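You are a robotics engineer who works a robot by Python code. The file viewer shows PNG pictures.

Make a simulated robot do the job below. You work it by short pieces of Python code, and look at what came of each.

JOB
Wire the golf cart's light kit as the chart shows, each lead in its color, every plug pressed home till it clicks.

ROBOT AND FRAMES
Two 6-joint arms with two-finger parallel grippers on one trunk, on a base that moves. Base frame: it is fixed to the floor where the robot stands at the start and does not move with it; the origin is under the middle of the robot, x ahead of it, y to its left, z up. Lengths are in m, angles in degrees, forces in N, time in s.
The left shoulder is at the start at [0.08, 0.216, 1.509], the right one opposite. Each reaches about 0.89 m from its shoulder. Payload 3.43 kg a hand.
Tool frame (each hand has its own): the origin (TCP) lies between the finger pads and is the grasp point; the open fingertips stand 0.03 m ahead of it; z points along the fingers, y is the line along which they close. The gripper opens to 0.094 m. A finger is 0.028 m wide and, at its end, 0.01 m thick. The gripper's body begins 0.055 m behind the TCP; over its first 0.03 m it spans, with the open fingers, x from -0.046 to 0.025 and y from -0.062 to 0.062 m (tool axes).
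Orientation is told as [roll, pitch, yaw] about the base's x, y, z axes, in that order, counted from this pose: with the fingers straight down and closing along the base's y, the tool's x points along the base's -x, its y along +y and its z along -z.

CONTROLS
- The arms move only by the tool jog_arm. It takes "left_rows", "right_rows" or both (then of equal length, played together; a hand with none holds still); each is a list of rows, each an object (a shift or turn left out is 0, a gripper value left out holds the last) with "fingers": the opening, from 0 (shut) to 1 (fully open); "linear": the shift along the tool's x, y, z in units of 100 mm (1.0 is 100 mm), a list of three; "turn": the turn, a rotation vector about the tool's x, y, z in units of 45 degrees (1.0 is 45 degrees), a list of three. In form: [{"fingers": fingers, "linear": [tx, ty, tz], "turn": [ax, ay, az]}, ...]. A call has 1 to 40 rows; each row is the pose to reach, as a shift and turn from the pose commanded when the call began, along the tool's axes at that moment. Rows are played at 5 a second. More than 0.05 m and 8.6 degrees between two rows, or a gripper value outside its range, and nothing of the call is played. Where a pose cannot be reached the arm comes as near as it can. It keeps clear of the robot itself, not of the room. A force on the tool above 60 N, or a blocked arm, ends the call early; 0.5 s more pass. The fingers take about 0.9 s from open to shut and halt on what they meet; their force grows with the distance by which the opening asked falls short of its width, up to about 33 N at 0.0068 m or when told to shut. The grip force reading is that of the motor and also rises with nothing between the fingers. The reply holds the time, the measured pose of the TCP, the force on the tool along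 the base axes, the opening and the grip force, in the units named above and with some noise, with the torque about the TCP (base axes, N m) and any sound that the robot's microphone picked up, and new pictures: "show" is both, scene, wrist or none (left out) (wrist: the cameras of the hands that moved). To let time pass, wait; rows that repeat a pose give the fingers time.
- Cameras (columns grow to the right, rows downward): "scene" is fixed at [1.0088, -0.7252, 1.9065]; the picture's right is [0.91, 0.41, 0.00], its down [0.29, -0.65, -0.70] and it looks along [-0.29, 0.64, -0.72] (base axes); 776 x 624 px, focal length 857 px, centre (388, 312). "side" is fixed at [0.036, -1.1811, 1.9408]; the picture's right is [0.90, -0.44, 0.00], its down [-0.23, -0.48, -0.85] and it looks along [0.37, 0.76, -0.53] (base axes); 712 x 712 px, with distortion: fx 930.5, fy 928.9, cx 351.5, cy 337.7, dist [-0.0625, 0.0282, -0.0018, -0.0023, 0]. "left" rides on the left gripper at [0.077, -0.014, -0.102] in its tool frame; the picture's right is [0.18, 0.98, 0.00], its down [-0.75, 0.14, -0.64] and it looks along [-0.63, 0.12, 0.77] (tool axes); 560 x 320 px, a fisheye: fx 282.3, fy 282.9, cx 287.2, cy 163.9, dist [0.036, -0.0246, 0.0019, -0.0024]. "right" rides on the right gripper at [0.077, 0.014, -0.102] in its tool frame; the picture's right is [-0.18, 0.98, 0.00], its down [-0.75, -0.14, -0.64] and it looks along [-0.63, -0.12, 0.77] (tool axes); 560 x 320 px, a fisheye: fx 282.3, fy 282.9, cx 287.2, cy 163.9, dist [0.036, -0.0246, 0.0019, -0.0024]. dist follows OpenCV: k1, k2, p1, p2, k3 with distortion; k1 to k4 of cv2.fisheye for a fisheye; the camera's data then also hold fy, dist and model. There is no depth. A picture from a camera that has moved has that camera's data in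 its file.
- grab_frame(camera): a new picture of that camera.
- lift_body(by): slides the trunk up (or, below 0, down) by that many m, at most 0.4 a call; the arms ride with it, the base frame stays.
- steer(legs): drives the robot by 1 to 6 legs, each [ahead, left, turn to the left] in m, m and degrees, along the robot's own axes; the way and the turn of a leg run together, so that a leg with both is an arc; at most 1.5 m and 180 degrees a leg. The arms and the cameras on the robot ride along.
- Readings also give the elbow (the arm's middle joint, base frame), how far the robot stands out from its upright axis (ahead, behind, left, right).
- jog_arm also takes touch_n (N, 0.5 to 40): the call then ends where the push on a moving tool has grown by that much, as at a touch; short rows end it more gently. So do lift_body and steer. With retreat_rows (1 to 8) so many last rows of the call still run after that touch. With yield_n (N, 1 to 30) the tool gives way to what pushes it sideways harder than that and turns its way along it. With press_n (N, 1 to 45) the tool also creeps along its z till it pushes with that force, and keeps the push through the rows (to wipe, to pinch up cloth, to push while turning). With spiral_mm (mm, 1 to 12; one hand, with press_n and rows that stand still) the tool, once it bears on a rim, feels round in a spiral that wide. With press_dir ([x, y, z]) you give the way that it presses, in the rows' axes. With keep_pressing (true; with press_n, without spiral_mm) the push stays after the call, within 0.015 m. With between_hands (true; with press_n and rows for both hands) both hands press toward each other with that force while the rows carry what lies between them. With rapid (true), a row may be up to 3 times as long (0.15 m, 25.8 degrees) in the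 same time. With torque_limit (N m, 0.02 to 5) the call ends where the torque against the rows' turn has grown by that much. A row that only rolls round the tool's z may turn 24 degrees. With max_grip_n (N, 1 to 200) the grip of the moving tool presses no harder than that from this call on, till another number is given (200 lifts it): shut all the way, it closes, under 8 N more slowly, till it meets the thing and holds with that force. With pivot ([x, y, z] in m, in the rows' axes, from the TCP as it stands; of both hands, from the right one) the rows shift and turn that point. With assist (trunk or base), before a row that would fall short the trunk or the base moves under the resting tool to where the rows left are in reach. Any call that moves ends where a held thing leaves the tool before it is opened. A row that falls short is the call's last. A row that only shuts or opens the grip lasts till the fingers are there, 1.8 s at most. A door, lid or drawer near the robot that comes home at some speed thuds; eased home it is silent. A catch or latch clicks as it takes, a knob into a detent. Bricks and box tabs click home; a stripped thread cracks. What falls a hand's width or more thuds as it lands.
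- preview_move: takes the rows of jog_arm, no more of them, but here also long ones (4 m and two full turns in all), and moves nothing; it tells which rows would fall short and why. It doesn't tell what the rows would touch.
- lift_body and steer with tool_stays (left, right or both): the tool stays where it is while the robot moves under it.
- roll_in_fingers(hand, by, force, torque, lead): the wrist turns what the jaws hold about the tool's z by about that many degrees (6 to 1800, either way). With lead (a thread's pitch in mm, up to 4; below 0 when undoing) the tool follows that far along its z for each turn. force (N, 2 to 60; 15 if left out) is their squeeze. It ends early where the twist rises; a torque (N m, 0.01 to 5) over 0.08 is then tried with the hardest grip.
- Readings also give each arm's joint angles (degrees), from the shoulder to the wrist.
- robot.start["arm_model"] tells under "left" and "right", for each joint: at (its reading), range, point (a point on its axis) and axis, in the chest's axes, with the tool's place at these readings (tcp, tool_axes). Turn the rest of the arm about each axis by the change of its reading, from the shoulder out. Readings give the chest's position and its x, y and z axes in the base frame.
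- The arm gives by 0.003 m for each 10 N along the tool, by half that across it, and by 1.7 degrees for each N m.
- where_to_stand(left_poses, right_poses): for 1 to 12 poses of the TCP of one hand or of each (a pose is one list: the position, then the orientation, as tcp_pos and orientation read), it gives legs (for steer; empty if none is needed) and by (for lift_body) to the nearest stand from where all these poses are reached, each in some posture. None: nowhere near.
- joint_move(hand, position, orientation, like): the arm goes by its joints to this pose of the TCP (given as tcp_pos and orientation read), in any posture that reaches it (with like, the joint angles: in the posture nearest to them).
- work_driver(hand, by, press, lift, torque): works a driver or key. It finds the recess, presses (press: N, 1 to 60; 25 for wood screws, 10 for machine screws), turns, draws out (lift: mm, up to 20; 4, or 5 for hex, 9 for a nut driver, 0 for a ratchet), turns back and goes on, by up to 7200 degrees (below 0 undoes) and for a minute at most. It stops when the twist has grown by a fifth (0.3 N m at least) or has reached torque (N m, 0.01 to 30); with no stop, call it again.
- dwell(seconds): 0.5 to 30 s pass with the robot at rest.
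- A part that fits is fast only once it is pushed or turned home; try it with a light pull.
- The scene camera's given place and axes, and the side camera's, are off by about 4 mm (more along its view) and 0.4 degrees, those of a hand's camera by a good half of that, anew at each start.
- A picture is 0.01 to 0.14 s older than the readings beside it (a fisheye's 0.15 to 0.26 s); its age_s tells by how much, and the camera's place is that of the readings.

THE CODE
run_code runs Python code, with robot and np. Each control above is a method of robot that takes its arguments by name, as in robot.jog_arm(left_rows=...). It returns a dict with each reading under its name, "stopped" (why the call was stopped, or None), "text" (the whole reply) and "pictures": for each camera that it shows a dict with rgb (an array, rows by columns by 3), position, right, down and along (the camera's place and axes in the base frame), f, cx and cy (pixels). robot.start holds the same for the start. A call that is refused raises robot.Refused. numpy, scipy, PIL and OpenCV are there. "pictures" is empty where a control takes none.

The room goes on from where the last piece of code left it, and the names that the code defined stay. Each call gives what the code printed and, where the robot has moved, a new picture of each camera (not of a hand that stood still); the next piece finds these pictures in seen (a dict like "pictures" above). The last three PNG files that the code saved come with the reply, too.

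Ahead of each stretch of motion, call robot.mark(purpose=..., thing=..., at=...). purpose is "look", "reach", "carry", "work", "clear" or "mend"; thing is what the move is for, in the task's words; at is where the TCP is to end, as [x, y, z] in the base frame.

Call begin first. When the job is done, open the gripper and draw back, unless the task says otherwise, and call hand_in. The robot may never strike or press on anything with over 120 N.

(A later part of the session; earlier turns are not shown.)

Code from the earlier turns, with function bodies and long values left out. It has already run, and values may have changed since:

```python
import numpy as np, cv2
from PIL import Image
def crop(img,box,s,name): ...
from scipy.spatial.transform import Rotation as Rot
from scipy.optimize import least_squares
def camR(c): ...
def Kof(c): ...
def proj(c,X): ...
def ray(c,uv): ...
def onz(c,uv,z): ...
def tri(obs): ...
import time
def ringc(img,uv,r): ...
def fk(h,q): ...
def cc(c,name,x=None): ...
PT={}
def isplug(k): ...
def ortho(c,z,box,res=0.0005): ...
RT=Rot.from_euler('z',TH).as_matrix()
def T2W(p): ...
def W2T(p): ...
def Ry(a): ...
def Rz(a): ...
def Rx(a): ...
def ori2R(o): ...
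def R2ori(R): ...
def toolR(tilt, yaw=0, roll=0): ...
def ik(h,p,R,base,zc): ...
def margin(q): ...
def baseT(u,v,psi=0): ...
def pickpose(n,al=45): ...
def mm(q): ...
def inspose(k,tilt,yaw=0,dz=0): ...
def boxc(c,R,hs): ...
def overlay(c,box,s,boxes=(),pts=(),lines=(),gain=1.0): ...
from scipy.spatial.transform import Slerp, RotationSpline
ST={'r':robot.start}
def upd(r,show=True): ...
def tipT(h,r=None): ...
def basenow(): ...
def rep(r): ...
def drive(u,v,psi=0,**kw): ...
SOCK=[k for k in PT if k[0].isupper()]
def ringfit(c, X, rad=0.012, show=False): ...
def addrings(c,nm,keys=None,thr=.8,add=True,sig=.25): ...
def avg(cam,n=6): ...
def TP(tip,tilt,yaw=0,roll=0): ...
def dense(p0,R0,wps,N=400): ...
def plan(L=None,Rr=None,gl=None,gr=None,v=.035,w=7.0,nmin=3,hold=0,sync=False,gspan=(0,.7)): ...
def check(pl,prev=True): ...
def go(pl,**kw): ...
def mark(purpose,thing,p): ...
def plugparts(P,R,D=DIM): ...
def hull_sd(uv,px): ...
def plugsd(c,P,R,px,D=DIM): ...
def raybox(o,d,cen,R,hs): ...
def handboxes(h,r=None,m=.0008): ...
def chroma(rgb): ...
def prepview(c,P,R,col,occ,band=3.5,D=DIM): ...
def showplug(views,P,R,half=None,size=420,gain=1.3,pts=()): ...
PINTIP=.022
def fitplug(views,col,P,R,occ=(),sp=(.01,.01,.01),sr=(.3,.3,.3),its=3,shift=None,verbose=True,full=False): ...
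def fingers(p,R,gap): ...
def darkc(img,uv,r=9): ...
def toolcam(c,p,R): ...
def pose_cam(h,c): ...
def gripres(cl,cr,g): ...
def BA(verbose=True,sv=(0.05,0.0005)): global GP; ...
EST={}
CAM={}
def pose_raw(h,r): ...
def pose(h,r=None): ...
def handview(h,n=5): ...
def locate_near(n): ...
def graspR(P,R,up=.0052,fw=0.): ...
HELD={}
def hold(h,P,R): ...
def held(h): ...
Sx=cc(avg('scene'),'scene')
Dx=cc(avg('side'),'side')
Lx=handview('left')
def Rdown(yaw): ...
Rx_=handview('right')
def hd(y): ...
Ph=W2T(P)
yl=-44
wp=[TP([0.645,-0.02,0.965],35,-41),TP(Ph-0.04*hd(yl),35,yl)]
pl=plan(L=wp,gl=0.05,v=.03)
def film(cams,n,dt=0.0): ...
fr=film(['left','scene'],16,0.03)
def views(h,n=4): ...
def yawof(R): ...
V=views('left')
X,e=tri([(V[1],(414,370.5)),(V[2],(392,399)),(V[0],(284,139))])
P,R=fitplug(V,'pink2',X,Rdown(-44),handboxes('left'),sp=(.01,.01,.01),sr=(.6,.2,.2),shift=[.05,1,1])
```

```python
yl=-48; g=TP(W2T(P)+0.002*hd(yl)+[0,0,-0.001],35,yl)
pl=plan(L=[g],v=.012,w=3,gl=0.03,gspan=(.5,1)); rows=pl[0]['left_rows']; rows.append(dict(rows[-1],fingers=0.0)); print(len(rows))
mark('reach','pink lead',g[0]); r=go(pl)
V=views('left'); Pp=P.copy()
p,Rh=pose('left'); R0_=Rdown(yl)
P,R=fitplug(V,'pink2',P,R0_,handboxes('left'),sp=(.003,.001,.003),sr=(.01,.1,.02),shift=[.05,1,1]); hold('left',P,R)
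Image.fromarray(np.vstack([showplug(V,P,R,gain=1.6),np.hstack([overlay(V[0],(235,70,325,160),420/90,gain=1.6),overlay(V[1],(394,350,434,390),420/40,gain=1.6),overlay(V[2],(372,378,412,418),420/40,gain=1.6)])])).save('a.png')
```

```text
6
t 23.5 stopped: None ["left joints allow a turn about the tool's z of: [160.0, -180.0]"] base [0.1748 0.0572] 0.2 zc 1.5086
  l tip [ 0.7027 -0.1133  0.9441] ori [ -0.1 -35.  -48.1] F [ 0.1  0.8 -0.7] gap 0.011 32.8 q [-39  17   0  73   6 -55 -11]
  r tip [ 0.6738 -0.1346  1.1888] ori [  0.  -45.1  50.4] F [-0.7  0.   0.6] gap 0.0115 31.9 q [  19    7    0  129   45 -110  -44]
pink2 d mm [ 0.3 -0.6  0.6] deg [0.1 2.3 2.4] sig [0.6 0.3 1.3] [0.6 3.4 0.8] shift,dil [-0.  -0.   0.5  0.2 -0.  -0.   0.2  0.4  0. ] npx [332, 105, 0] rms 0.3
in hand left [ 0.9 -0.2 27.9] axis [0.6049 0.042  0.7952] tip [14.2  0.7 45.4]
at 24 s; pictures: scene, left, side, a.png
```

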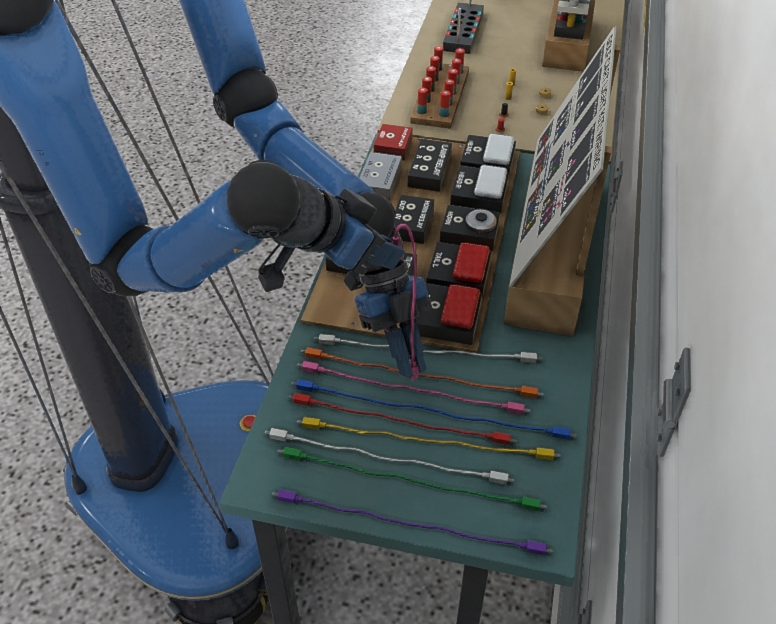

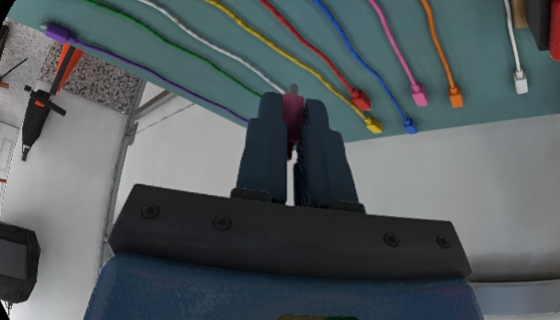

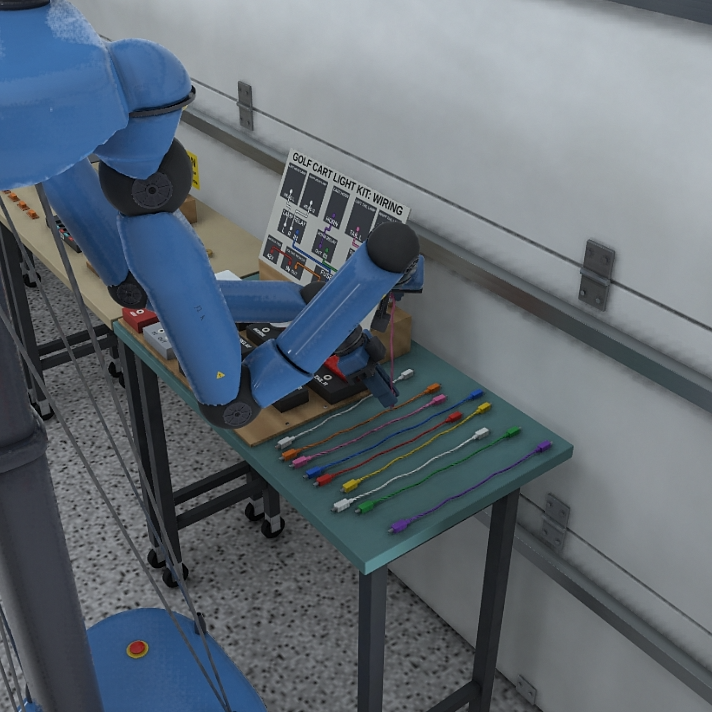

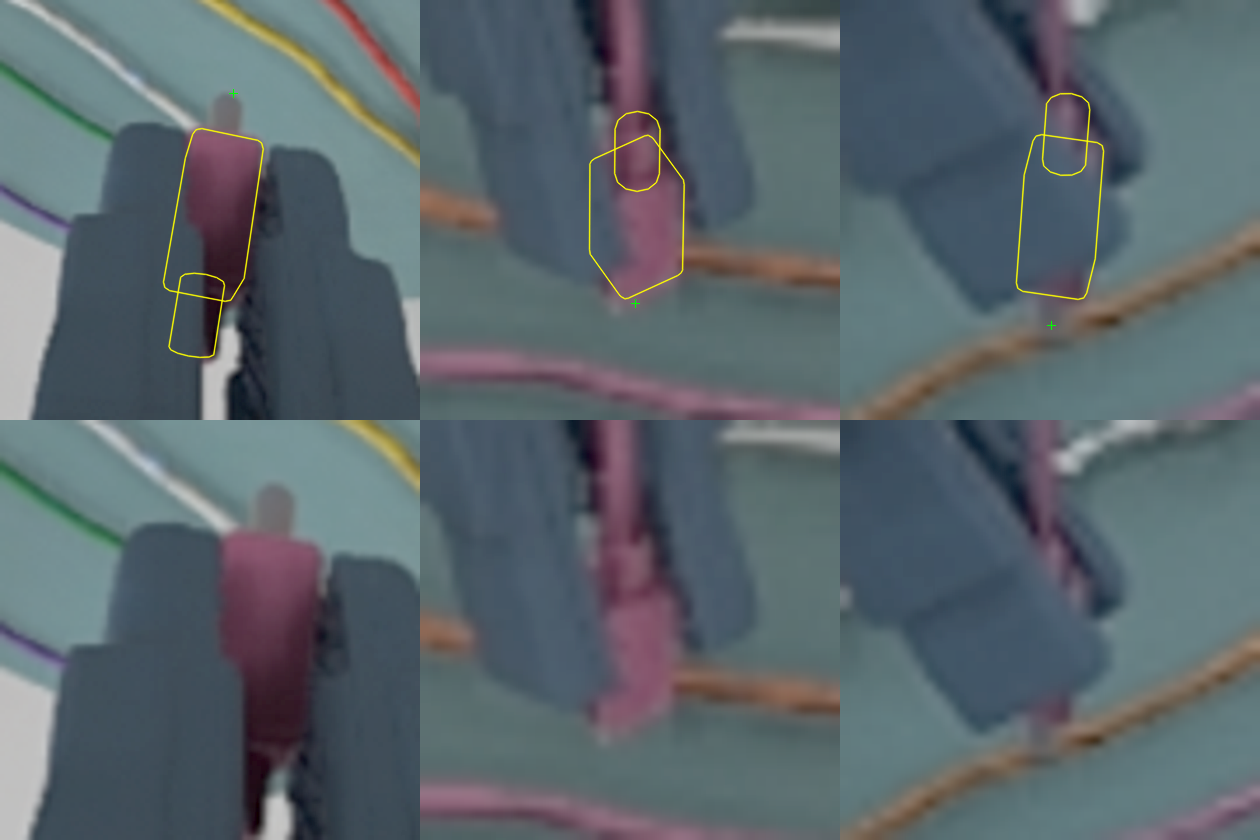

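```python
def planar(c,ang):
    a=np.radians(ang); ax=np.array([np.sin(a),0,np.cos(a)]); y=np.array([0,1.,0]); return np.array([c[0],0,c[2]]),np.c_[ax,y,np.cross(ax,y)]
HELD['left']=planar([.0007,0,.0281],35.3); HELD['right']=planar([-.0038,0,.0341],45)
def PP(h,tip,yaw,lean=0):
    # tool pose that puts the pin tip at tip (table frame), pin straight down
    c,Rp=HELD[h]; R=RT@Rz(yaw)@Ry(90-lean)@Rp.T
    return T2W(tip)-R@(c+Rp[:,0]*PINTIP),R
def pinT(h): P,R=held(h); return W2T(P+R[:,0]*PINTIP)
def sk(k,dz=0,du=0,dv=0): return W2T(PT[k])+[du,dv,dz]
def span(pl):
    ps=pl[1]; n=len(next(iter(ps.values()))); E={}
    for h in('left','right'):
        l=ps.get(h,[pose(h)]*n); c,Rp=HELD[h]; E[h]=np.array([p+R@(c-Rp[:,0]*.022) for p,R in l])
    print('span',np.linalg.norm(E['left']-E['right'],axis=1).round(3))
print(pinT('left'),pinT('right'))
wl=[PP('left',[0.70,-0.02,0.955],-40),PP('left',sk('TAILR',.04,0,-.008),-27),PP('left',sk('TAILR',.012),-25)]
wr=[PP('right',[0.66,-0.115,1.08],45),PP('right',[0.63,-0.075,0.975],35)]
pl=plan(L=wl,Rr=wr,v=.025); check(pl); span(pl)
```

```text
[ 0.7019 -0.1117  0.923 ] [ 0.6774 -0.1303  1.1666]
left rows 12 margins [52, 56, 54, 52, 50, 50, 50, 50, 49, 51, 54, 55] end [-23.  -1.   0.  92.   2. -56.  -3.]
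right rows 12 margins [6, 9, 12, 16, 21, 22, 23, 24, 26, 27, 29, 29] end [  4. -19.   0. 118.  30. -64. -44.]
every row is in reach
span [0.238 0.218 0.193 0.174 0.164 0.161 0.164 0.171 0.18  0.188 0.188 0.188]
at 24 s; pictures: scene, side
```

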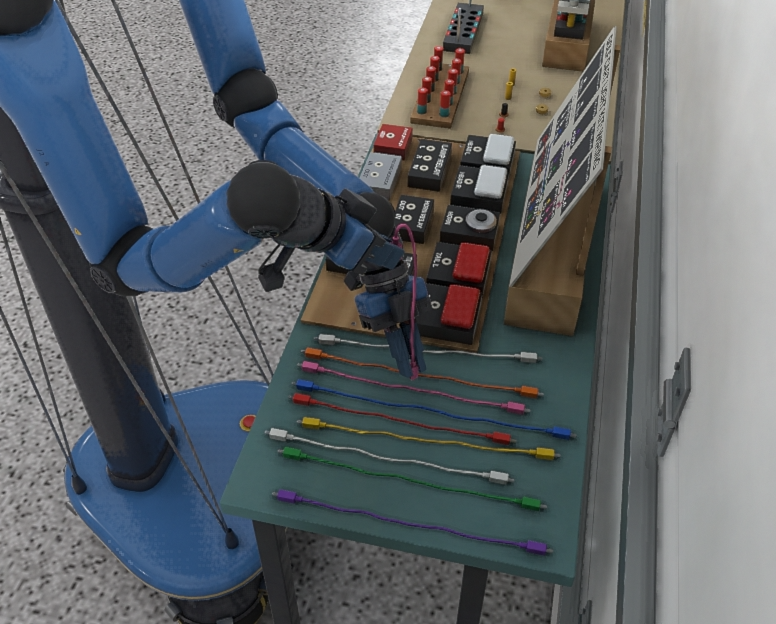

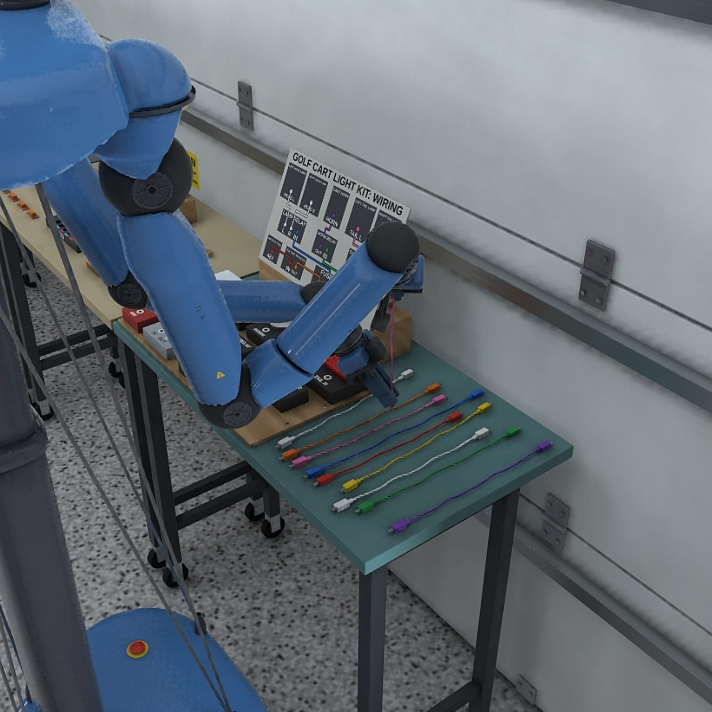

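```python
from scipy.spatial import cKDTree
def _grid(lo,hi,s=.007):
    ax=[np.linspace(a,b,max(2,int((b-a)/s)+1)) for a,b in zip(lo,hi)]; G=np.array(np.meshgrid(*ax)).reshape(3,-1).T
    return G[((np.abs(G-lo)<1e-9)|(np.abs(G-hi)<1e-9)).any(1)]
def handpts(h,gap=.02):
    s=-1 if h=='left' else 1; a=np.arange(20)*np.pi/10
    return np.concatenate([_grid([-.014,-gap/2-.01,0],[.014,gap/2+.01,.03]),_grid([-.015,-gap/2-.018,-.055],[.015,gap/2+.018,0]),_grid([-.025,-.056,-.115],[.025,.056,-.055]),_grid([-.048,-.022,-.125],[-.02,.022,-.055]),
        _grid([.066,s*.014-.018,-.135],[.105,s*.014+.018,-.095]),np.concatenate([np.c_[.04*np.cos(a),.04*np.sin(a),np.full(20,z)] for z in np.arange(-.245,-.11,.01)])])
def clear(pl):
    ps=pl[1]; n=len(next(iter(ps.values()))); W={}
    for h in('left','right'):
        q=handpts(h)
        if HELD.get(h) is not None: q=np.vstack([q,HELD[h][0]+np.outer(np.linspace(-.03,.022,8),HELD[h][1][:,0])])
        W[h]=[p+q@R.T for p,R in ps.get(h,[pose(h)]*n)]
    print('hand-hand mm',[int(1e3*cKDTree(a).query(b)[0].min()) for a,b in zip(W['left'],W['right'])])
    for h in ps:
        o=[]
        for a in W[h]:
            t=W2T(a); onb=(t[:,1]>.03)&(t[:,0]>.48); fl=np.where(onb,np.where((t[:,0]>.712)&(t[:,0]<.79),.904,.889),np.where(t[:,0]>.47,.851,0))
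            ch=(t[:,1]>.095); dch=np.where(ch,.815+np.maximum(0,t[:,2]-.94)*.42-t[:,0],1)
            o.append(int(1e3*min((t[:,2]-fl).min(),dch.min())))
        print(h,'to table/board mm',o)
clear(pl)
mark('carry','pink lead',wl[-1][0]); r=go(pl)
V=views('left'); Vr=handview('right'); o=addrings(CAM['left'],'left',add=False); o2=addrings(CAM['right'],'right',add=False); print(pinT('left'),sk('TAILR'))
Image.fromarray(np.vstack([showplug([V[0],V[1],Vr],*held('left'),gain=1.6,pts=[PT['TAILR']])])).save('a.png')
```

```text
hand-hand mm [77, 70, 67, 69, 70, 73, 80, 90, 102, 108, 105, 104]
left to table/board mm [74, 82, 92, 99, 103, 101, 67, 56, 48, 32, 17, 12]
right to table/board mm [310, 296, 276, 255, 235, 215, 196, 177, 158, 140, 128, 124]
t 26.3 stopped: None ["left joints allow a turn about the tool's z of: [170.0, -170.0]", "right joints allow a turn about the tool's z of: [210.0, -120.0]"] base [0.1748 0.0572] 0.2 zc 1.5086
  l tip [0.6989 0.085  0.9215] ori [ -0.1 -35.4 -25. ] F [-0.   1.   0.1] gap 0.0113 33.0 q [-23  -1   0  92   2 -56  -3]
  r tip [ 0.624  -0.0773  0.9985] ori [  0.3 -45.1  34.6] F [ 0.8 -0.3 -0.1] gap 0.0115 33.0 q [  5 -20   0 118  30 -64 -44]
left {'TAILL': (0.98, (-0.2, -0.1)), 'TAILR': (0.97, (0.3, 0.8))}
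right {'FH_HORN': (0.96, (0.9, 0.9)), 'FH_IN': (0.92, (0.9, 0.4)), 'FH_LAMP': (0.94, (0.9, 0.8)), 'FH_TURN': (0.97, (0.8, 1.0)), 'HR_IN': (0.86, (0.4, -1.5)), 'TAILL': (0.9, (-1.0, -1.9)), 'TAILR': (0.93, (-0.8, -0.8)), 'TF_IN': (0.95, (0.2, -0.2)), 'TF_L': (0.96, (0.0, -0.0)), 'TF_R': (0.97, (-0.1, 0.3))}
[0.6974 0.0854 0.901 ] [0.6979 0.0838 0.889 ]
at 26 s; pictures: scene, right, left, side, a.png
```

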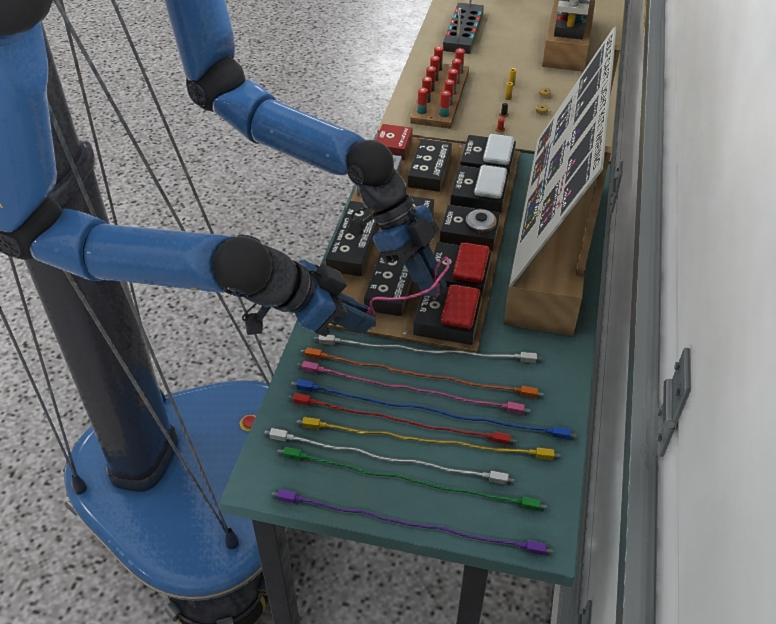

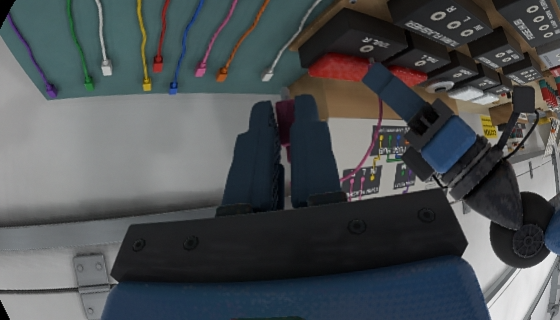

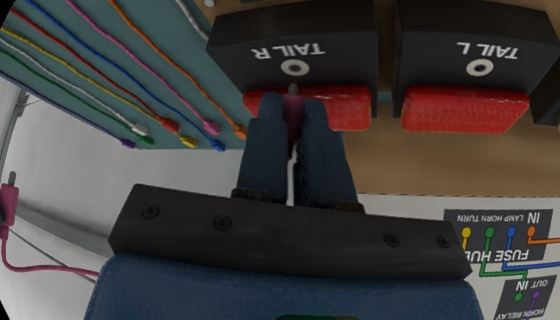

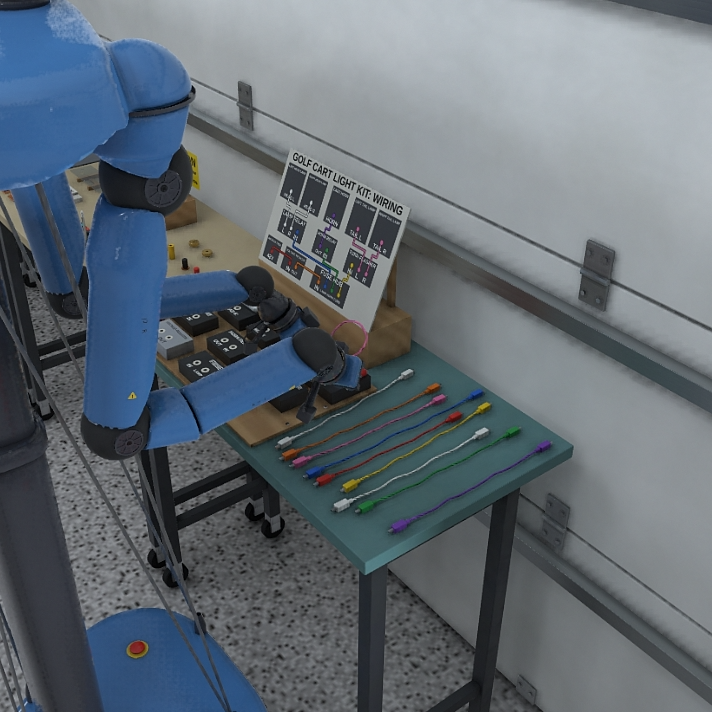

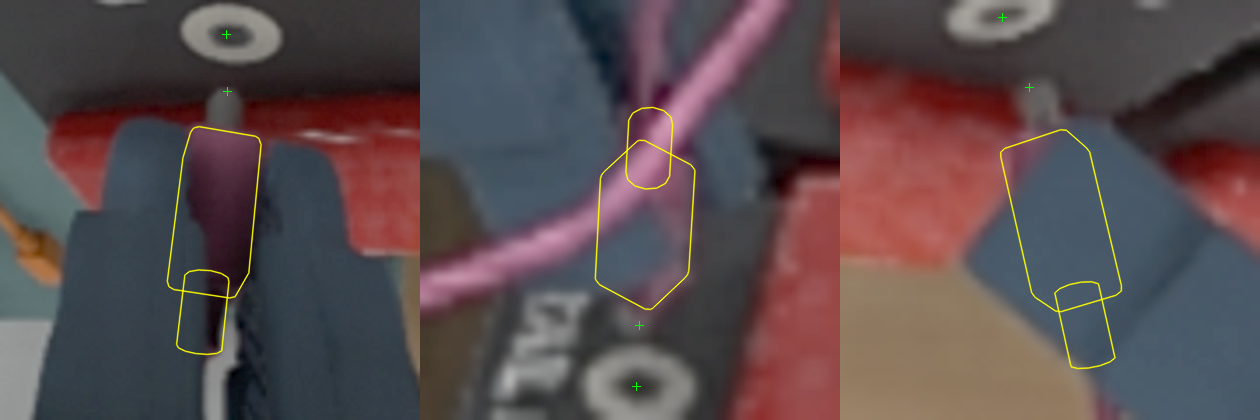

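```python
o=addrings(CAM['left'],'left',thr=.9); o2=addrings(CAM['right'],'right',thr=.92)
BA(sv=(0.07,0.0008))
def boardview(h,thr=.9,keys=None,verbose=True):
    # hand view whose pose is refined on the socket rings; returns view and the true hand pose in the map
    c=cc(CAM[h],h); o={}
    for k in keys or SOCK:
        if k in FILLED: continue
        f=ringfit(c,PT[k])
        if f and f[1]>thr: o[k]=f
    ks=list(o); X=np.array([PT[k] for k in ks]).reshape(-1,3); uv=np.array([o[k][0] for k in ks]).reshape(-1,2)
    def res(x): return np.r_[((proj(cc(c,h,x),X)-uv)/.25).ravel() if ks else [],x[:3]/np.radians(.1),x[3:]/.001]
    s=least_squares(res,np.zeros(6),x_scale=1e-3,loss='soft_l1'); c2=cc(c,h,s.x)
    if verbose: print(h,'rings',ks,'corr deg',np.degrees(s.x[:3]).round(2),'mm',(W2T(c2['position']-c['position'])*1e3).round(1),'res',s.fun[:-6].round(1))
    p,R=pose(h); Q=camR(c2).T@camR(c); EST[h]=(ST['r'],(c2['position']+Q@(p-c['position']),Q@R))
    return c2
FILLED=set()
handview('left'); handview('right'); vl=boardview('left'); vr=boardview('right')
print(pinT('left'),sk('TAILR'))
def pinlines(h):
    P,R=held(h); return [np.array([P+R[:,0]*.012,P+R[:,0]*PINTIP])]
def zoom(c,X,half,size=600,**kw):
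    u=proj(c,X)[0]; box=(int(u[0])-half,int(u[1])-half,int(u[0])+half,int(u[1])+half); print('box',box,'scale',size/(2*half))
    return cv2.resize(overlay(c,box,size/(2*half),**kw),(size,size))
tp=T2W(pinT('left')); ax=[np.array([PT['TAILR'],PT['TAILR']+[0,0,.03]])]
Image.fromarray(np.hstack([zoom(c,tp,h_,pts=[tp],lines=ax,gain=1.7) for c,h_ in((vl,30),(vr,20))])).save('a.png')
```

```text
left {'TAILL': (0.98, (-0.2, -0.1)), 'TAILR': (0.97, (0.3, 0.8))}
right {'FH_HORN': (0.96, (0.9, 0.9)), 'FH_LAMP': (0.94, (0.9, 0.8)), 'FH_TURN': (0.97, (0.8, 1.0)), 'TAILR': (0.93, (-0.8, -0.8)), 'TF_IN': (0.95, (0.2, -0.2)), 'TF_L': (0.96, (0.0, -0.0)), 'TF_R': (0.97, (-0.1, 0.3))}
scene 27 rms 0.11 [] 
side 18 rms 0.13 [] 
right 7 rms 0.24 [] (array([-0.04,  0.06, -0.01]), array([-0.4, -0.4,  0.6]))
left 21 rms 0.25 [] (array([-0.02,  0.02, -0.01]), array([-0.4, -1.2, -0.2]))
scene 20 rms 0.14 [] 
side 25 rms 0.13 [] 
left 4 rms 0.04 [] (array([ 0.01, -0.01,  0.  ]), array([0.3, 0.1, 1.2]))
right 7 rms 0.16 [] (array([-0.01, -0.04, -0.01]), array([ 1. , -0.3, -0.9]))
left 2 rms 0.21 [] (array([ 0.02, -0.02,  0.03]), array([ 0.2, -0. ,  0.1]))
right 9 rms 0.25 [] (array([ 0.02, -0.04, -0.01]), array([0.9, 0.2, 0.3]))
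right 4 rms 0.2 [] (array([ 0.01,  0.01, -0.  ]), array([-1.1,  0.6, -0.7]))
left 2 rms 0.09 [] (array([-0.01,  0.01, -0.02]), array([-0.4,  0.2, -0.6]))
right 7 rms 0.09 [] (array([ 0.03, -0.04,  0.05]), array([-0.1,  0.3, -0. ]))
grip [-0.9 -0.5 -0.4  1.8  0.2 -0.2 -0.9 -1.3  0.9 -0.5  0.6  0.8 -0.4  1.5  1.5 -1.1  0.1 -1.2  0.4  0.2 -0.2  0.8 -0.3  1.  -0.5 -0.1 -0.   0.4  0.5 -0.3 -0.3
 -0.6  0.5  0.3  1.1 -0.  -0.   0.1 -0.4] [ 0.0134  0.0301  0.0011  0.0216  0.0394  0.0238 -0.0644]
z [0.8572 0.8892]
scene [ 0.05 -0.08  0.05] [-3.   5.6  0. ]
side [-0.   -0.27 -0.05] [-1.1 -1.5 -0.1]
left [-0.05 -0.13 -0.07] [-2.1  1.3 -2.9]
right [ 0.23 -0.29  0.04] [ 0.1 -0.3 -4.2]
left rings ['TAILL', 'TAILR'] corr deg [-0.01  0.02 -0.04] mm [-0.7 -0.2  0.4] res [ 0.1  0.3 -0.2 -0.3]
right rings ['FH_HORN', 'FH_IN', 'FH_LAMP', 'FH_TURN', 'TAILR', 'TF_IN', 'TF_L', 'TF_R'] corr deg [ 0.05 -0.06  0.06] mm [ 0.1 -0.2  0.3] res [ 0.1 -0.3  0.2  0.1  0.1 -0.2  0.  -0.4  0.4  0.6  0.1  0.2 -0.1  0.1 -0.5  0. ]
[0.6967 0.0852 0.9014] [0.6979 0.0842 0.8891]
box (263, 53, 323, 113) scale 10.0
box (349, 37, 389, 77) scale 15.0
at 26 s; pictures: a.png
```

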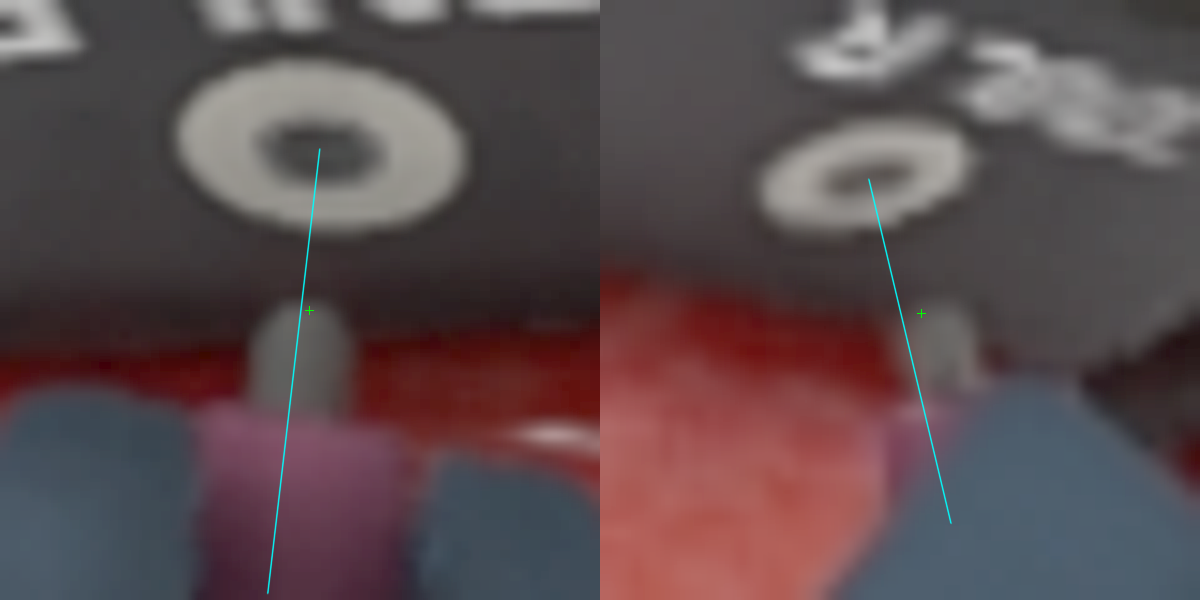

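```python
X,e=tri([(vl,np.array([303,353])/10+(263,53)-.5),(vr,np.array([332,340])/15+(349,37)-.5)]); print(W2T(X),e,'model sphere centre',pinT('left')+[0,0,.003])
p,Rh=pose('left'); d=Rh.T@(X-[0,0,.003]-T2W(pinT('left'))); print(d*1e3)
HELD['left']=(HELD['left'][0]+d,HELD['left'][1])
def rows_to(h,poses):
    p0,R0=pose(h); return [{'linear':(R0.T@(p-p0)*10).tolist(),'turn':(Rot.from_matrix(R0.T@R).as_rotvec(degrees=True)/45).tolist()} for p,R in poses]
def yawnow(h): return yawof(pose(h)[1])
y=yawnow('left')
ps=[PP('left',sk('TAILR',z),y) for z in(.009,.006,.003,.001,-.001,-.003,-.005,-.007,-.009,-.011,-.012)]
mark('work','pink lead plug into TAIL R',ps[-1][0])
r=upd(robot.jog_arm(left_rows=rows_to('left',ps),touch_n=5)); print(r['left_ft_torque'])
handview('left'); vr=boardview('right',verbose=False) if handview('right') is not None else None
print('pin depth',pinT('left')-sk('TAILR'))
tp=PT['TAILR']+[0,0,.005]
Image.fromarray(np.hstack([zoom(c,tp,h_,gain=1.7) for c,h_ in((cc(CAM['left'],'left'),30),(vr,20))])).save('a.png')
```

```text
[0.6964 0.0851 0.9042] [array([-0. , -0.4]), array([-0. ,  0.2])] model sphere centre [0.6967 0.0852 0.9044]
[ 0.3492 -0.1867  0.0258]
t 28.5 stopped: stopped in row 9 (left hand): the force on the tool changed by as much as was asked; the commanded pose now lies on the row's line, as far along as the tool got ["left joints allow a turn about the tool's z of: [170.0, -170.0]", "stopped in row 9 (left hand): the force on the tool changed by as much as was asked; the commanded pose now lies on the row's line, as far along as the tool got"] base [0.1749 0.0572] 0.2 zc 1.5085
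  l tip [0.7003 0.0836 0.9054] ori [  0.2 -35.  -25.2] F [ 0.8 -0.2 -2.6] gap 0.0113 32.8 q [-23   0   0  88   2 -53  -3]
  r tip [ 0.6242 -0.0775  0.9984] ori [  0.4 -45.   34.6] F [ 1.  -0.2 -0.7] gap 0.0115 33.4 q [  5 -20   0 118  30 -64 -44]
[0.01, 0.03, 0.0]
pin depth [ 0.0009  0.0006 -0.0042]
box (260, 65, 320, 125) scale 10.0
box (348, 32, 388, 72) scale 15.0
at 29 s; pictures: scene, left, side, a.png
```

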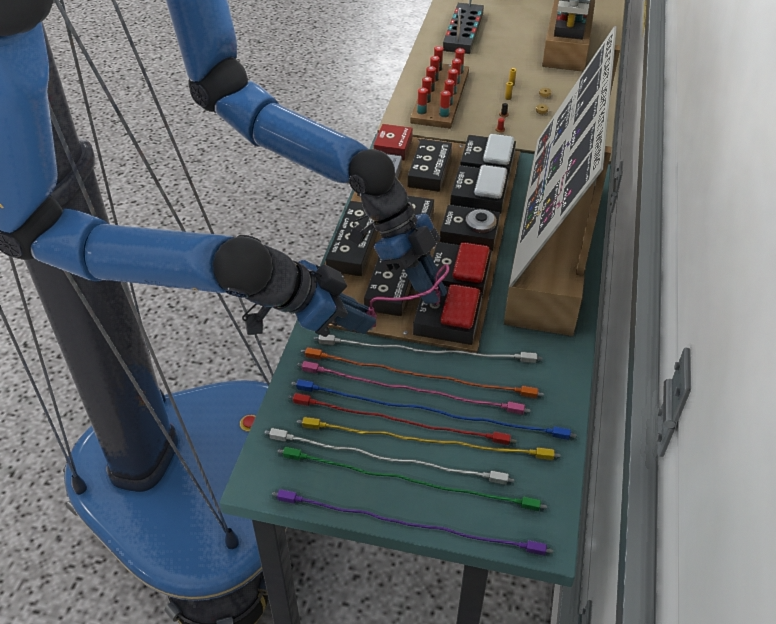

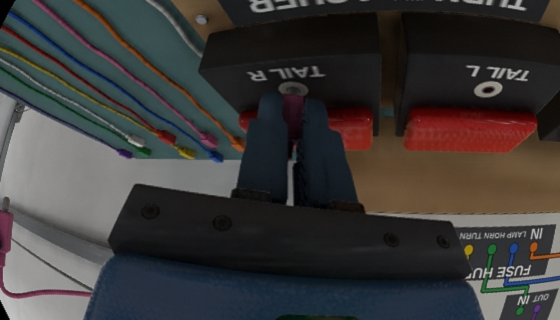

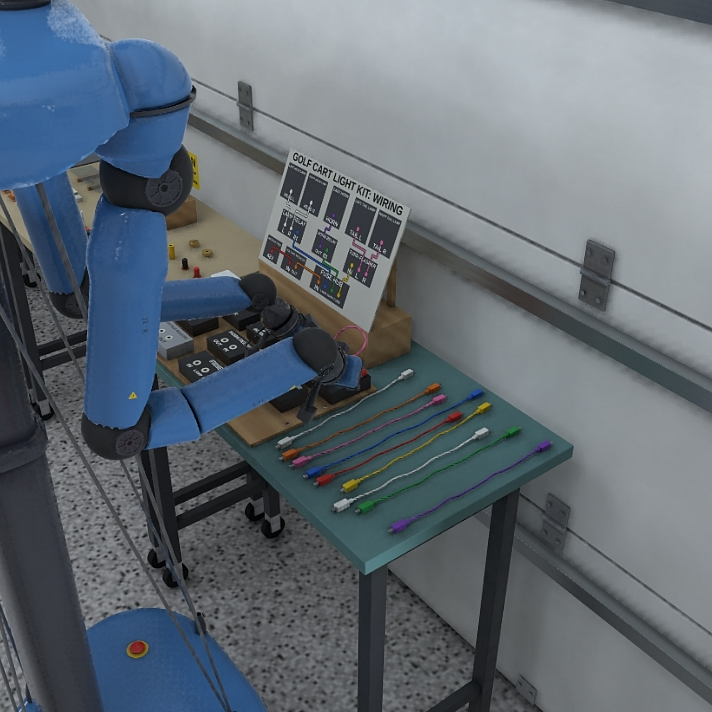

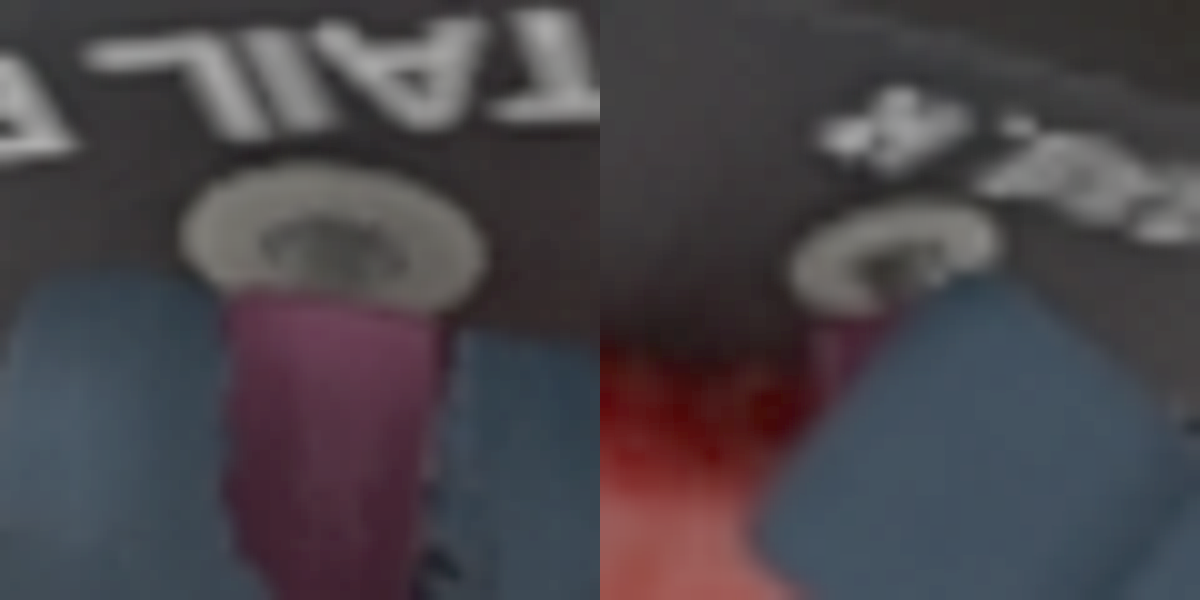

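```python
def vrows(h,dzs,**kw):
    p,R=pose(h); return [dict(linear=(R.T@[0,0,z]*10).tolist(),**kw) for z in dzs]
r=upd(robot.jog_arm(left_rows=vrows('left',-np.arange(1,9)*.0015),touch_n=22)); print(r['left_ft_torque'])
vl=handview('left'); handview('right'); vr=boardview('right',verbose=False)
print('pin depth',pinT('left')-sk('TAILR'))
Image.fromarray(np.hstack([zoom(c,tp,h_,gain=1.7) for c,h_ in((vl,30),(vr,20))])).save('a.png')
```

```text
t 30.5 stopped: None ["left joints allow a turn about the tool's z of: [170.0, -170.0]", 'heard: snap'] base [0.1749 0.0572] 0.2 zc 1.5086
  l tip [0.7001 0.0849 0.8992] ori [  0.4 -35.9 -25.1] F [1.1 2.3 9.6] gap 0.0113 33.0 q [-23   0   0  87   1 -51  -3]
  r tip [ 0.6225 -0.0768  0.9989] ori [  0.3 -45.1  34.6] F [-0.2 -0.2  0.1] gap 0.0115 33.1 q [  5 -20   0 118  30 -64 -44]
[0.08, -0.15, 0.03]
pin depth [ 0.0007  0.0007 -0.0105]
box (259, 76, 319, 136) scale 10.0
box (347, 32, 387, 72) scale 15.0
at 31 s; pictures: scene, left, side, a.png
```

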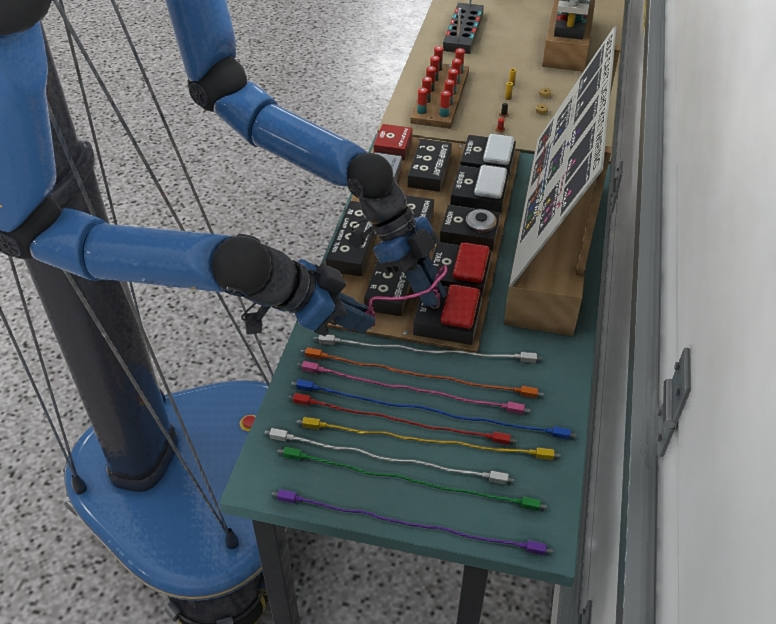

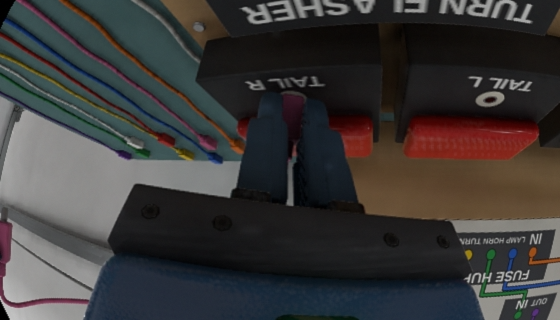

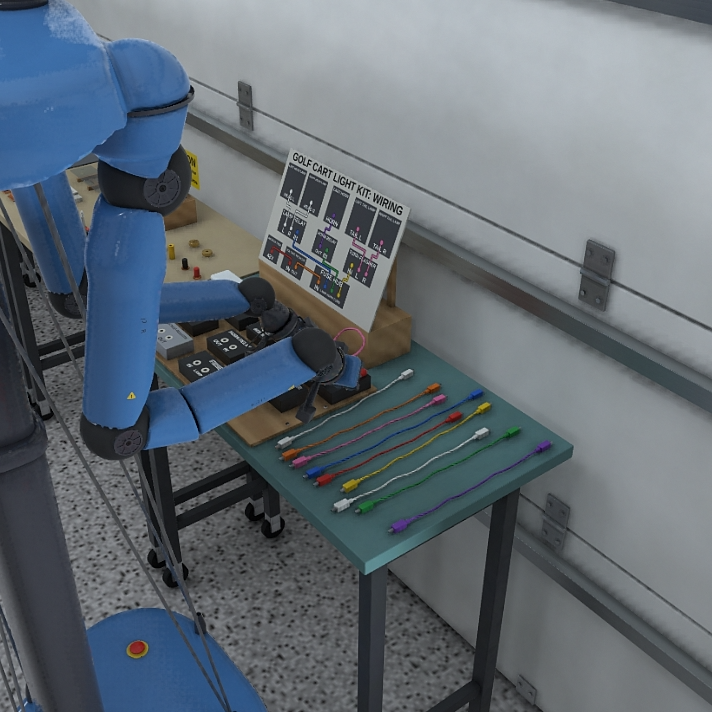

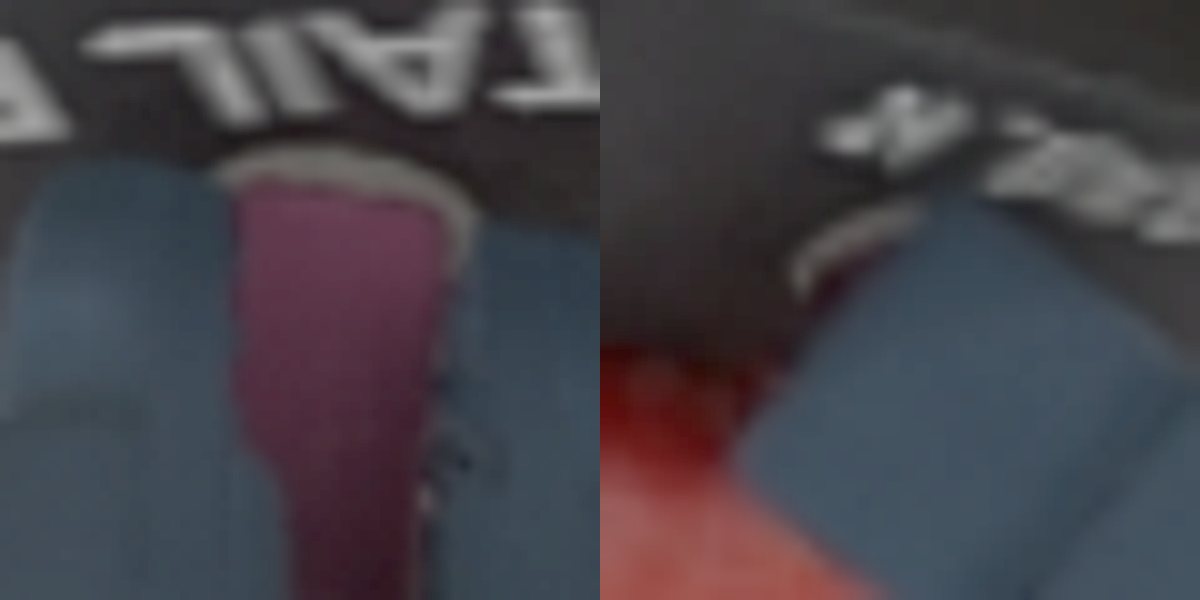

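```python
r=upd(robot.jog_arm(left_rows=vrows('left',[.003,.006,.008,.008,.008]))); 
vl=handview('left'); handview('right'); vr=boardview('right',verbose=False)
print('pin depth',pinT('left')-sk('TAILR'))
Image.fromarray(np.hstack([zoom(c,tp,h_,gain=1.7) for c,h_ in((vl,30),(vr,20))])).save('a.png')
```

```text
t 31.6 stopped: None ["left joints allow a turn about the tool's z of: [170.0, -170.0]"] base [0.1748 0.0572] 0.2 zc 1.5083
  l tip [0.7009 0.0835 0.8999] ori [  0.1 -34.8 -25.1] F [-0.6  2.2 -6.6] gap 0.0113 32.8 q [-23   0   0  87   1 -52  -3]
  r tip [ 0.624  -0.0757  0.9988] ori [  0.3 -45.   34.6] F [-0.7  0.1 -0.1] gap 0.0115 32.9 q [  5 -20   0 118  30 -64 -44]
pin depth [ 0.0011  0.0003 -0.01  ]
box (259, 74, 319, 134) scale 10.0
box (347, 32, 387, 72) scale 15.0
at 32 s; pictures: scene, side, a.png
```

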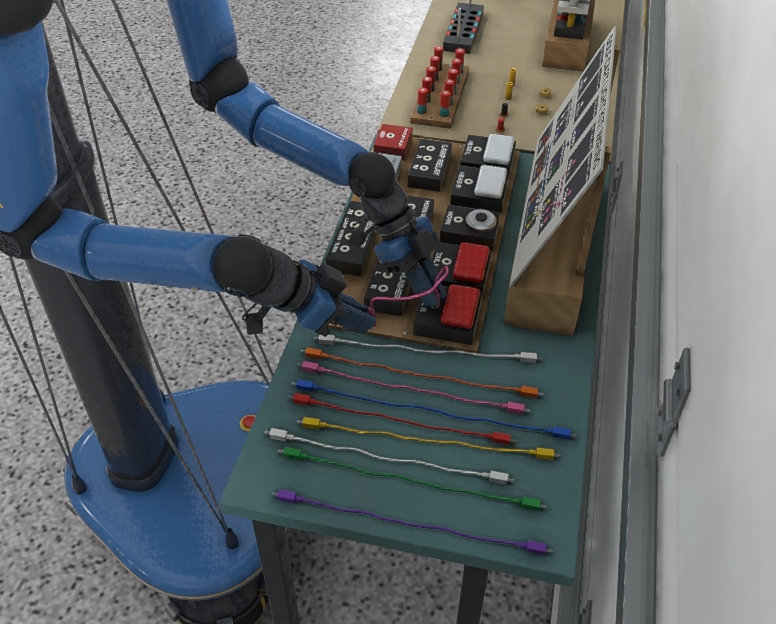

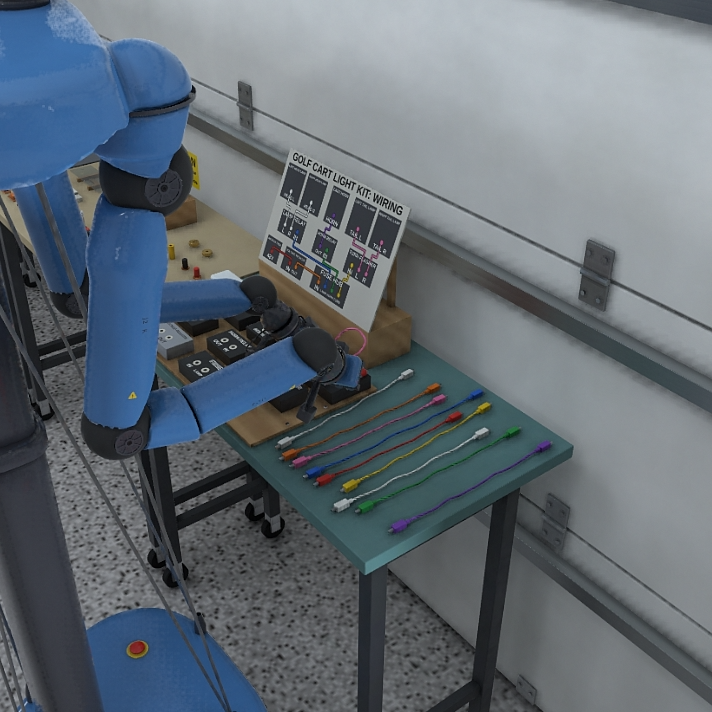

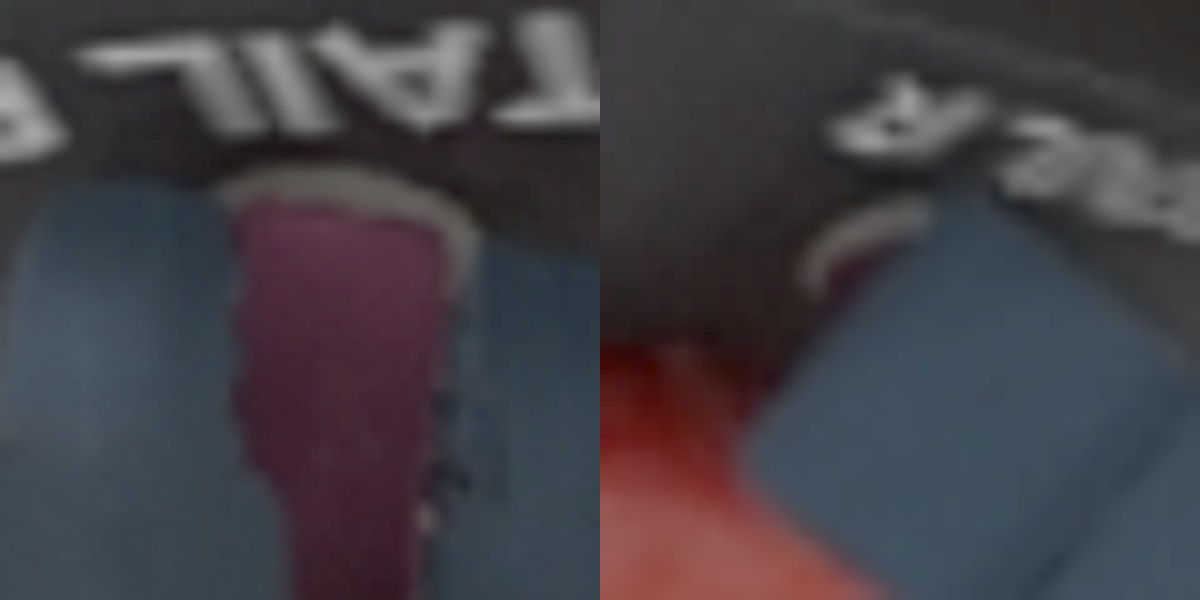

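```python
def seg(p0,R0,wps,v=.03,w=6.5,nmin=3,n=None):
    P,R,_=dense(p0,R0,wps)
    ds=np.maximum(np.linalg.norm(np.diff(P,axis=0),axis=1)/v,(R[:-1].inv()*R[1:]).magnitude()/np.radians(w))+1e-9
    s=np.r_[0,np.cumsum(ds)]; n=n or max(nmin,int(np.ceil(s[-1]*1.22))+1); x=np.arange(1,n+1)/n; a=.18
    e=np.where(x<a,x*x/(2*a),np.where(x>1-a,1-a-(1-x)**2/(2*a),x-a/2))/(1-a)
    idx=np.interp(e*s[-1],s,np.arange(len(s))); Pi=np.c_[[np.interp(idx,np.arange(len(s)),P[:,k]) for k in range(3)]].T
    return list(zip(Pi,Slerp(np.arange(len(s)),R)(idx).as_matrix()))
def merge(L=None,Rr=None,gl={},gr={}):
    n=max(len(x) for x in(L,Rr) if x is not None); out={}; poses={}
    for h,ps,g in(('left',L,gl),('right',Rr,gr)):
        if ps is None: continue
        ps=list(ps)+[ps[-1]]*(n-len(ps)); rows=rows_to(h,ps)
        for i,x in g.items(): rows[i]['fingers']=x/.094
        out[h+'_rows']=rows; poses[h]=ps
    return out,poses
def letgo(h,wps,back=.04,unload=-.003,**kw):
    p,R=pose(h); q=p+[0,0,unload]
    return [(q,R)]*3+seg(q,R,[(q-R[:,2]*back,R)]+wps,**kw)
FILLED.add('TAILR'); HELD['left']=None
Ls=letgo('left',[TP([0.655,0.16,0.975],35,-35),TP([0.645,0.265,0.985],35,-48)],v=.03)
wr=[PP('right',sk('TF_R',.055,0.0,-.05),22),PP('right',sk('TF_R',.012),15)]
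Rs=[pose('right')]*6+seg(*pose('right'),wr,v=.025)
pl=merge(Ls,Rs,gl={0:.026}); check(pl); clear(pl)
```

```text
left rows 18 margins [60, 60, 60, 58, 53, 46, 41, 38, 36, 35, 35, 32, 29, 28, 28, 28, 28, 28] end [ 17.  -6.   0. 109.  31. -87. -62.]
right rows 18 margins [29, 29, 29, 29, 29, 29, 28, 28, 28, 28, 29, 31, 33, 36, 40, 45, 48, 49] end [-49. -11.   0.  97. -31. -51.  47.]
every row is in reach
hand-hand mm [106, 106, 106, 105, 105, 116, 135, 149, 155, 160, 166, 174, 175, 162, 147, 135, 130, 129]
left to table/board mm [-2, -2, -2, 5, 22, 42, 58, 71, 78, 82, 85, 87, 87, 87, 87, 87, 87, 87]
right to table/board mm [125, 125, 125, 125, 125, 125, 125, 124, 121, 117, 112, 80, 60, 52, 40, 26, 15, 12]
at 32 s; pictures: scene, side
```

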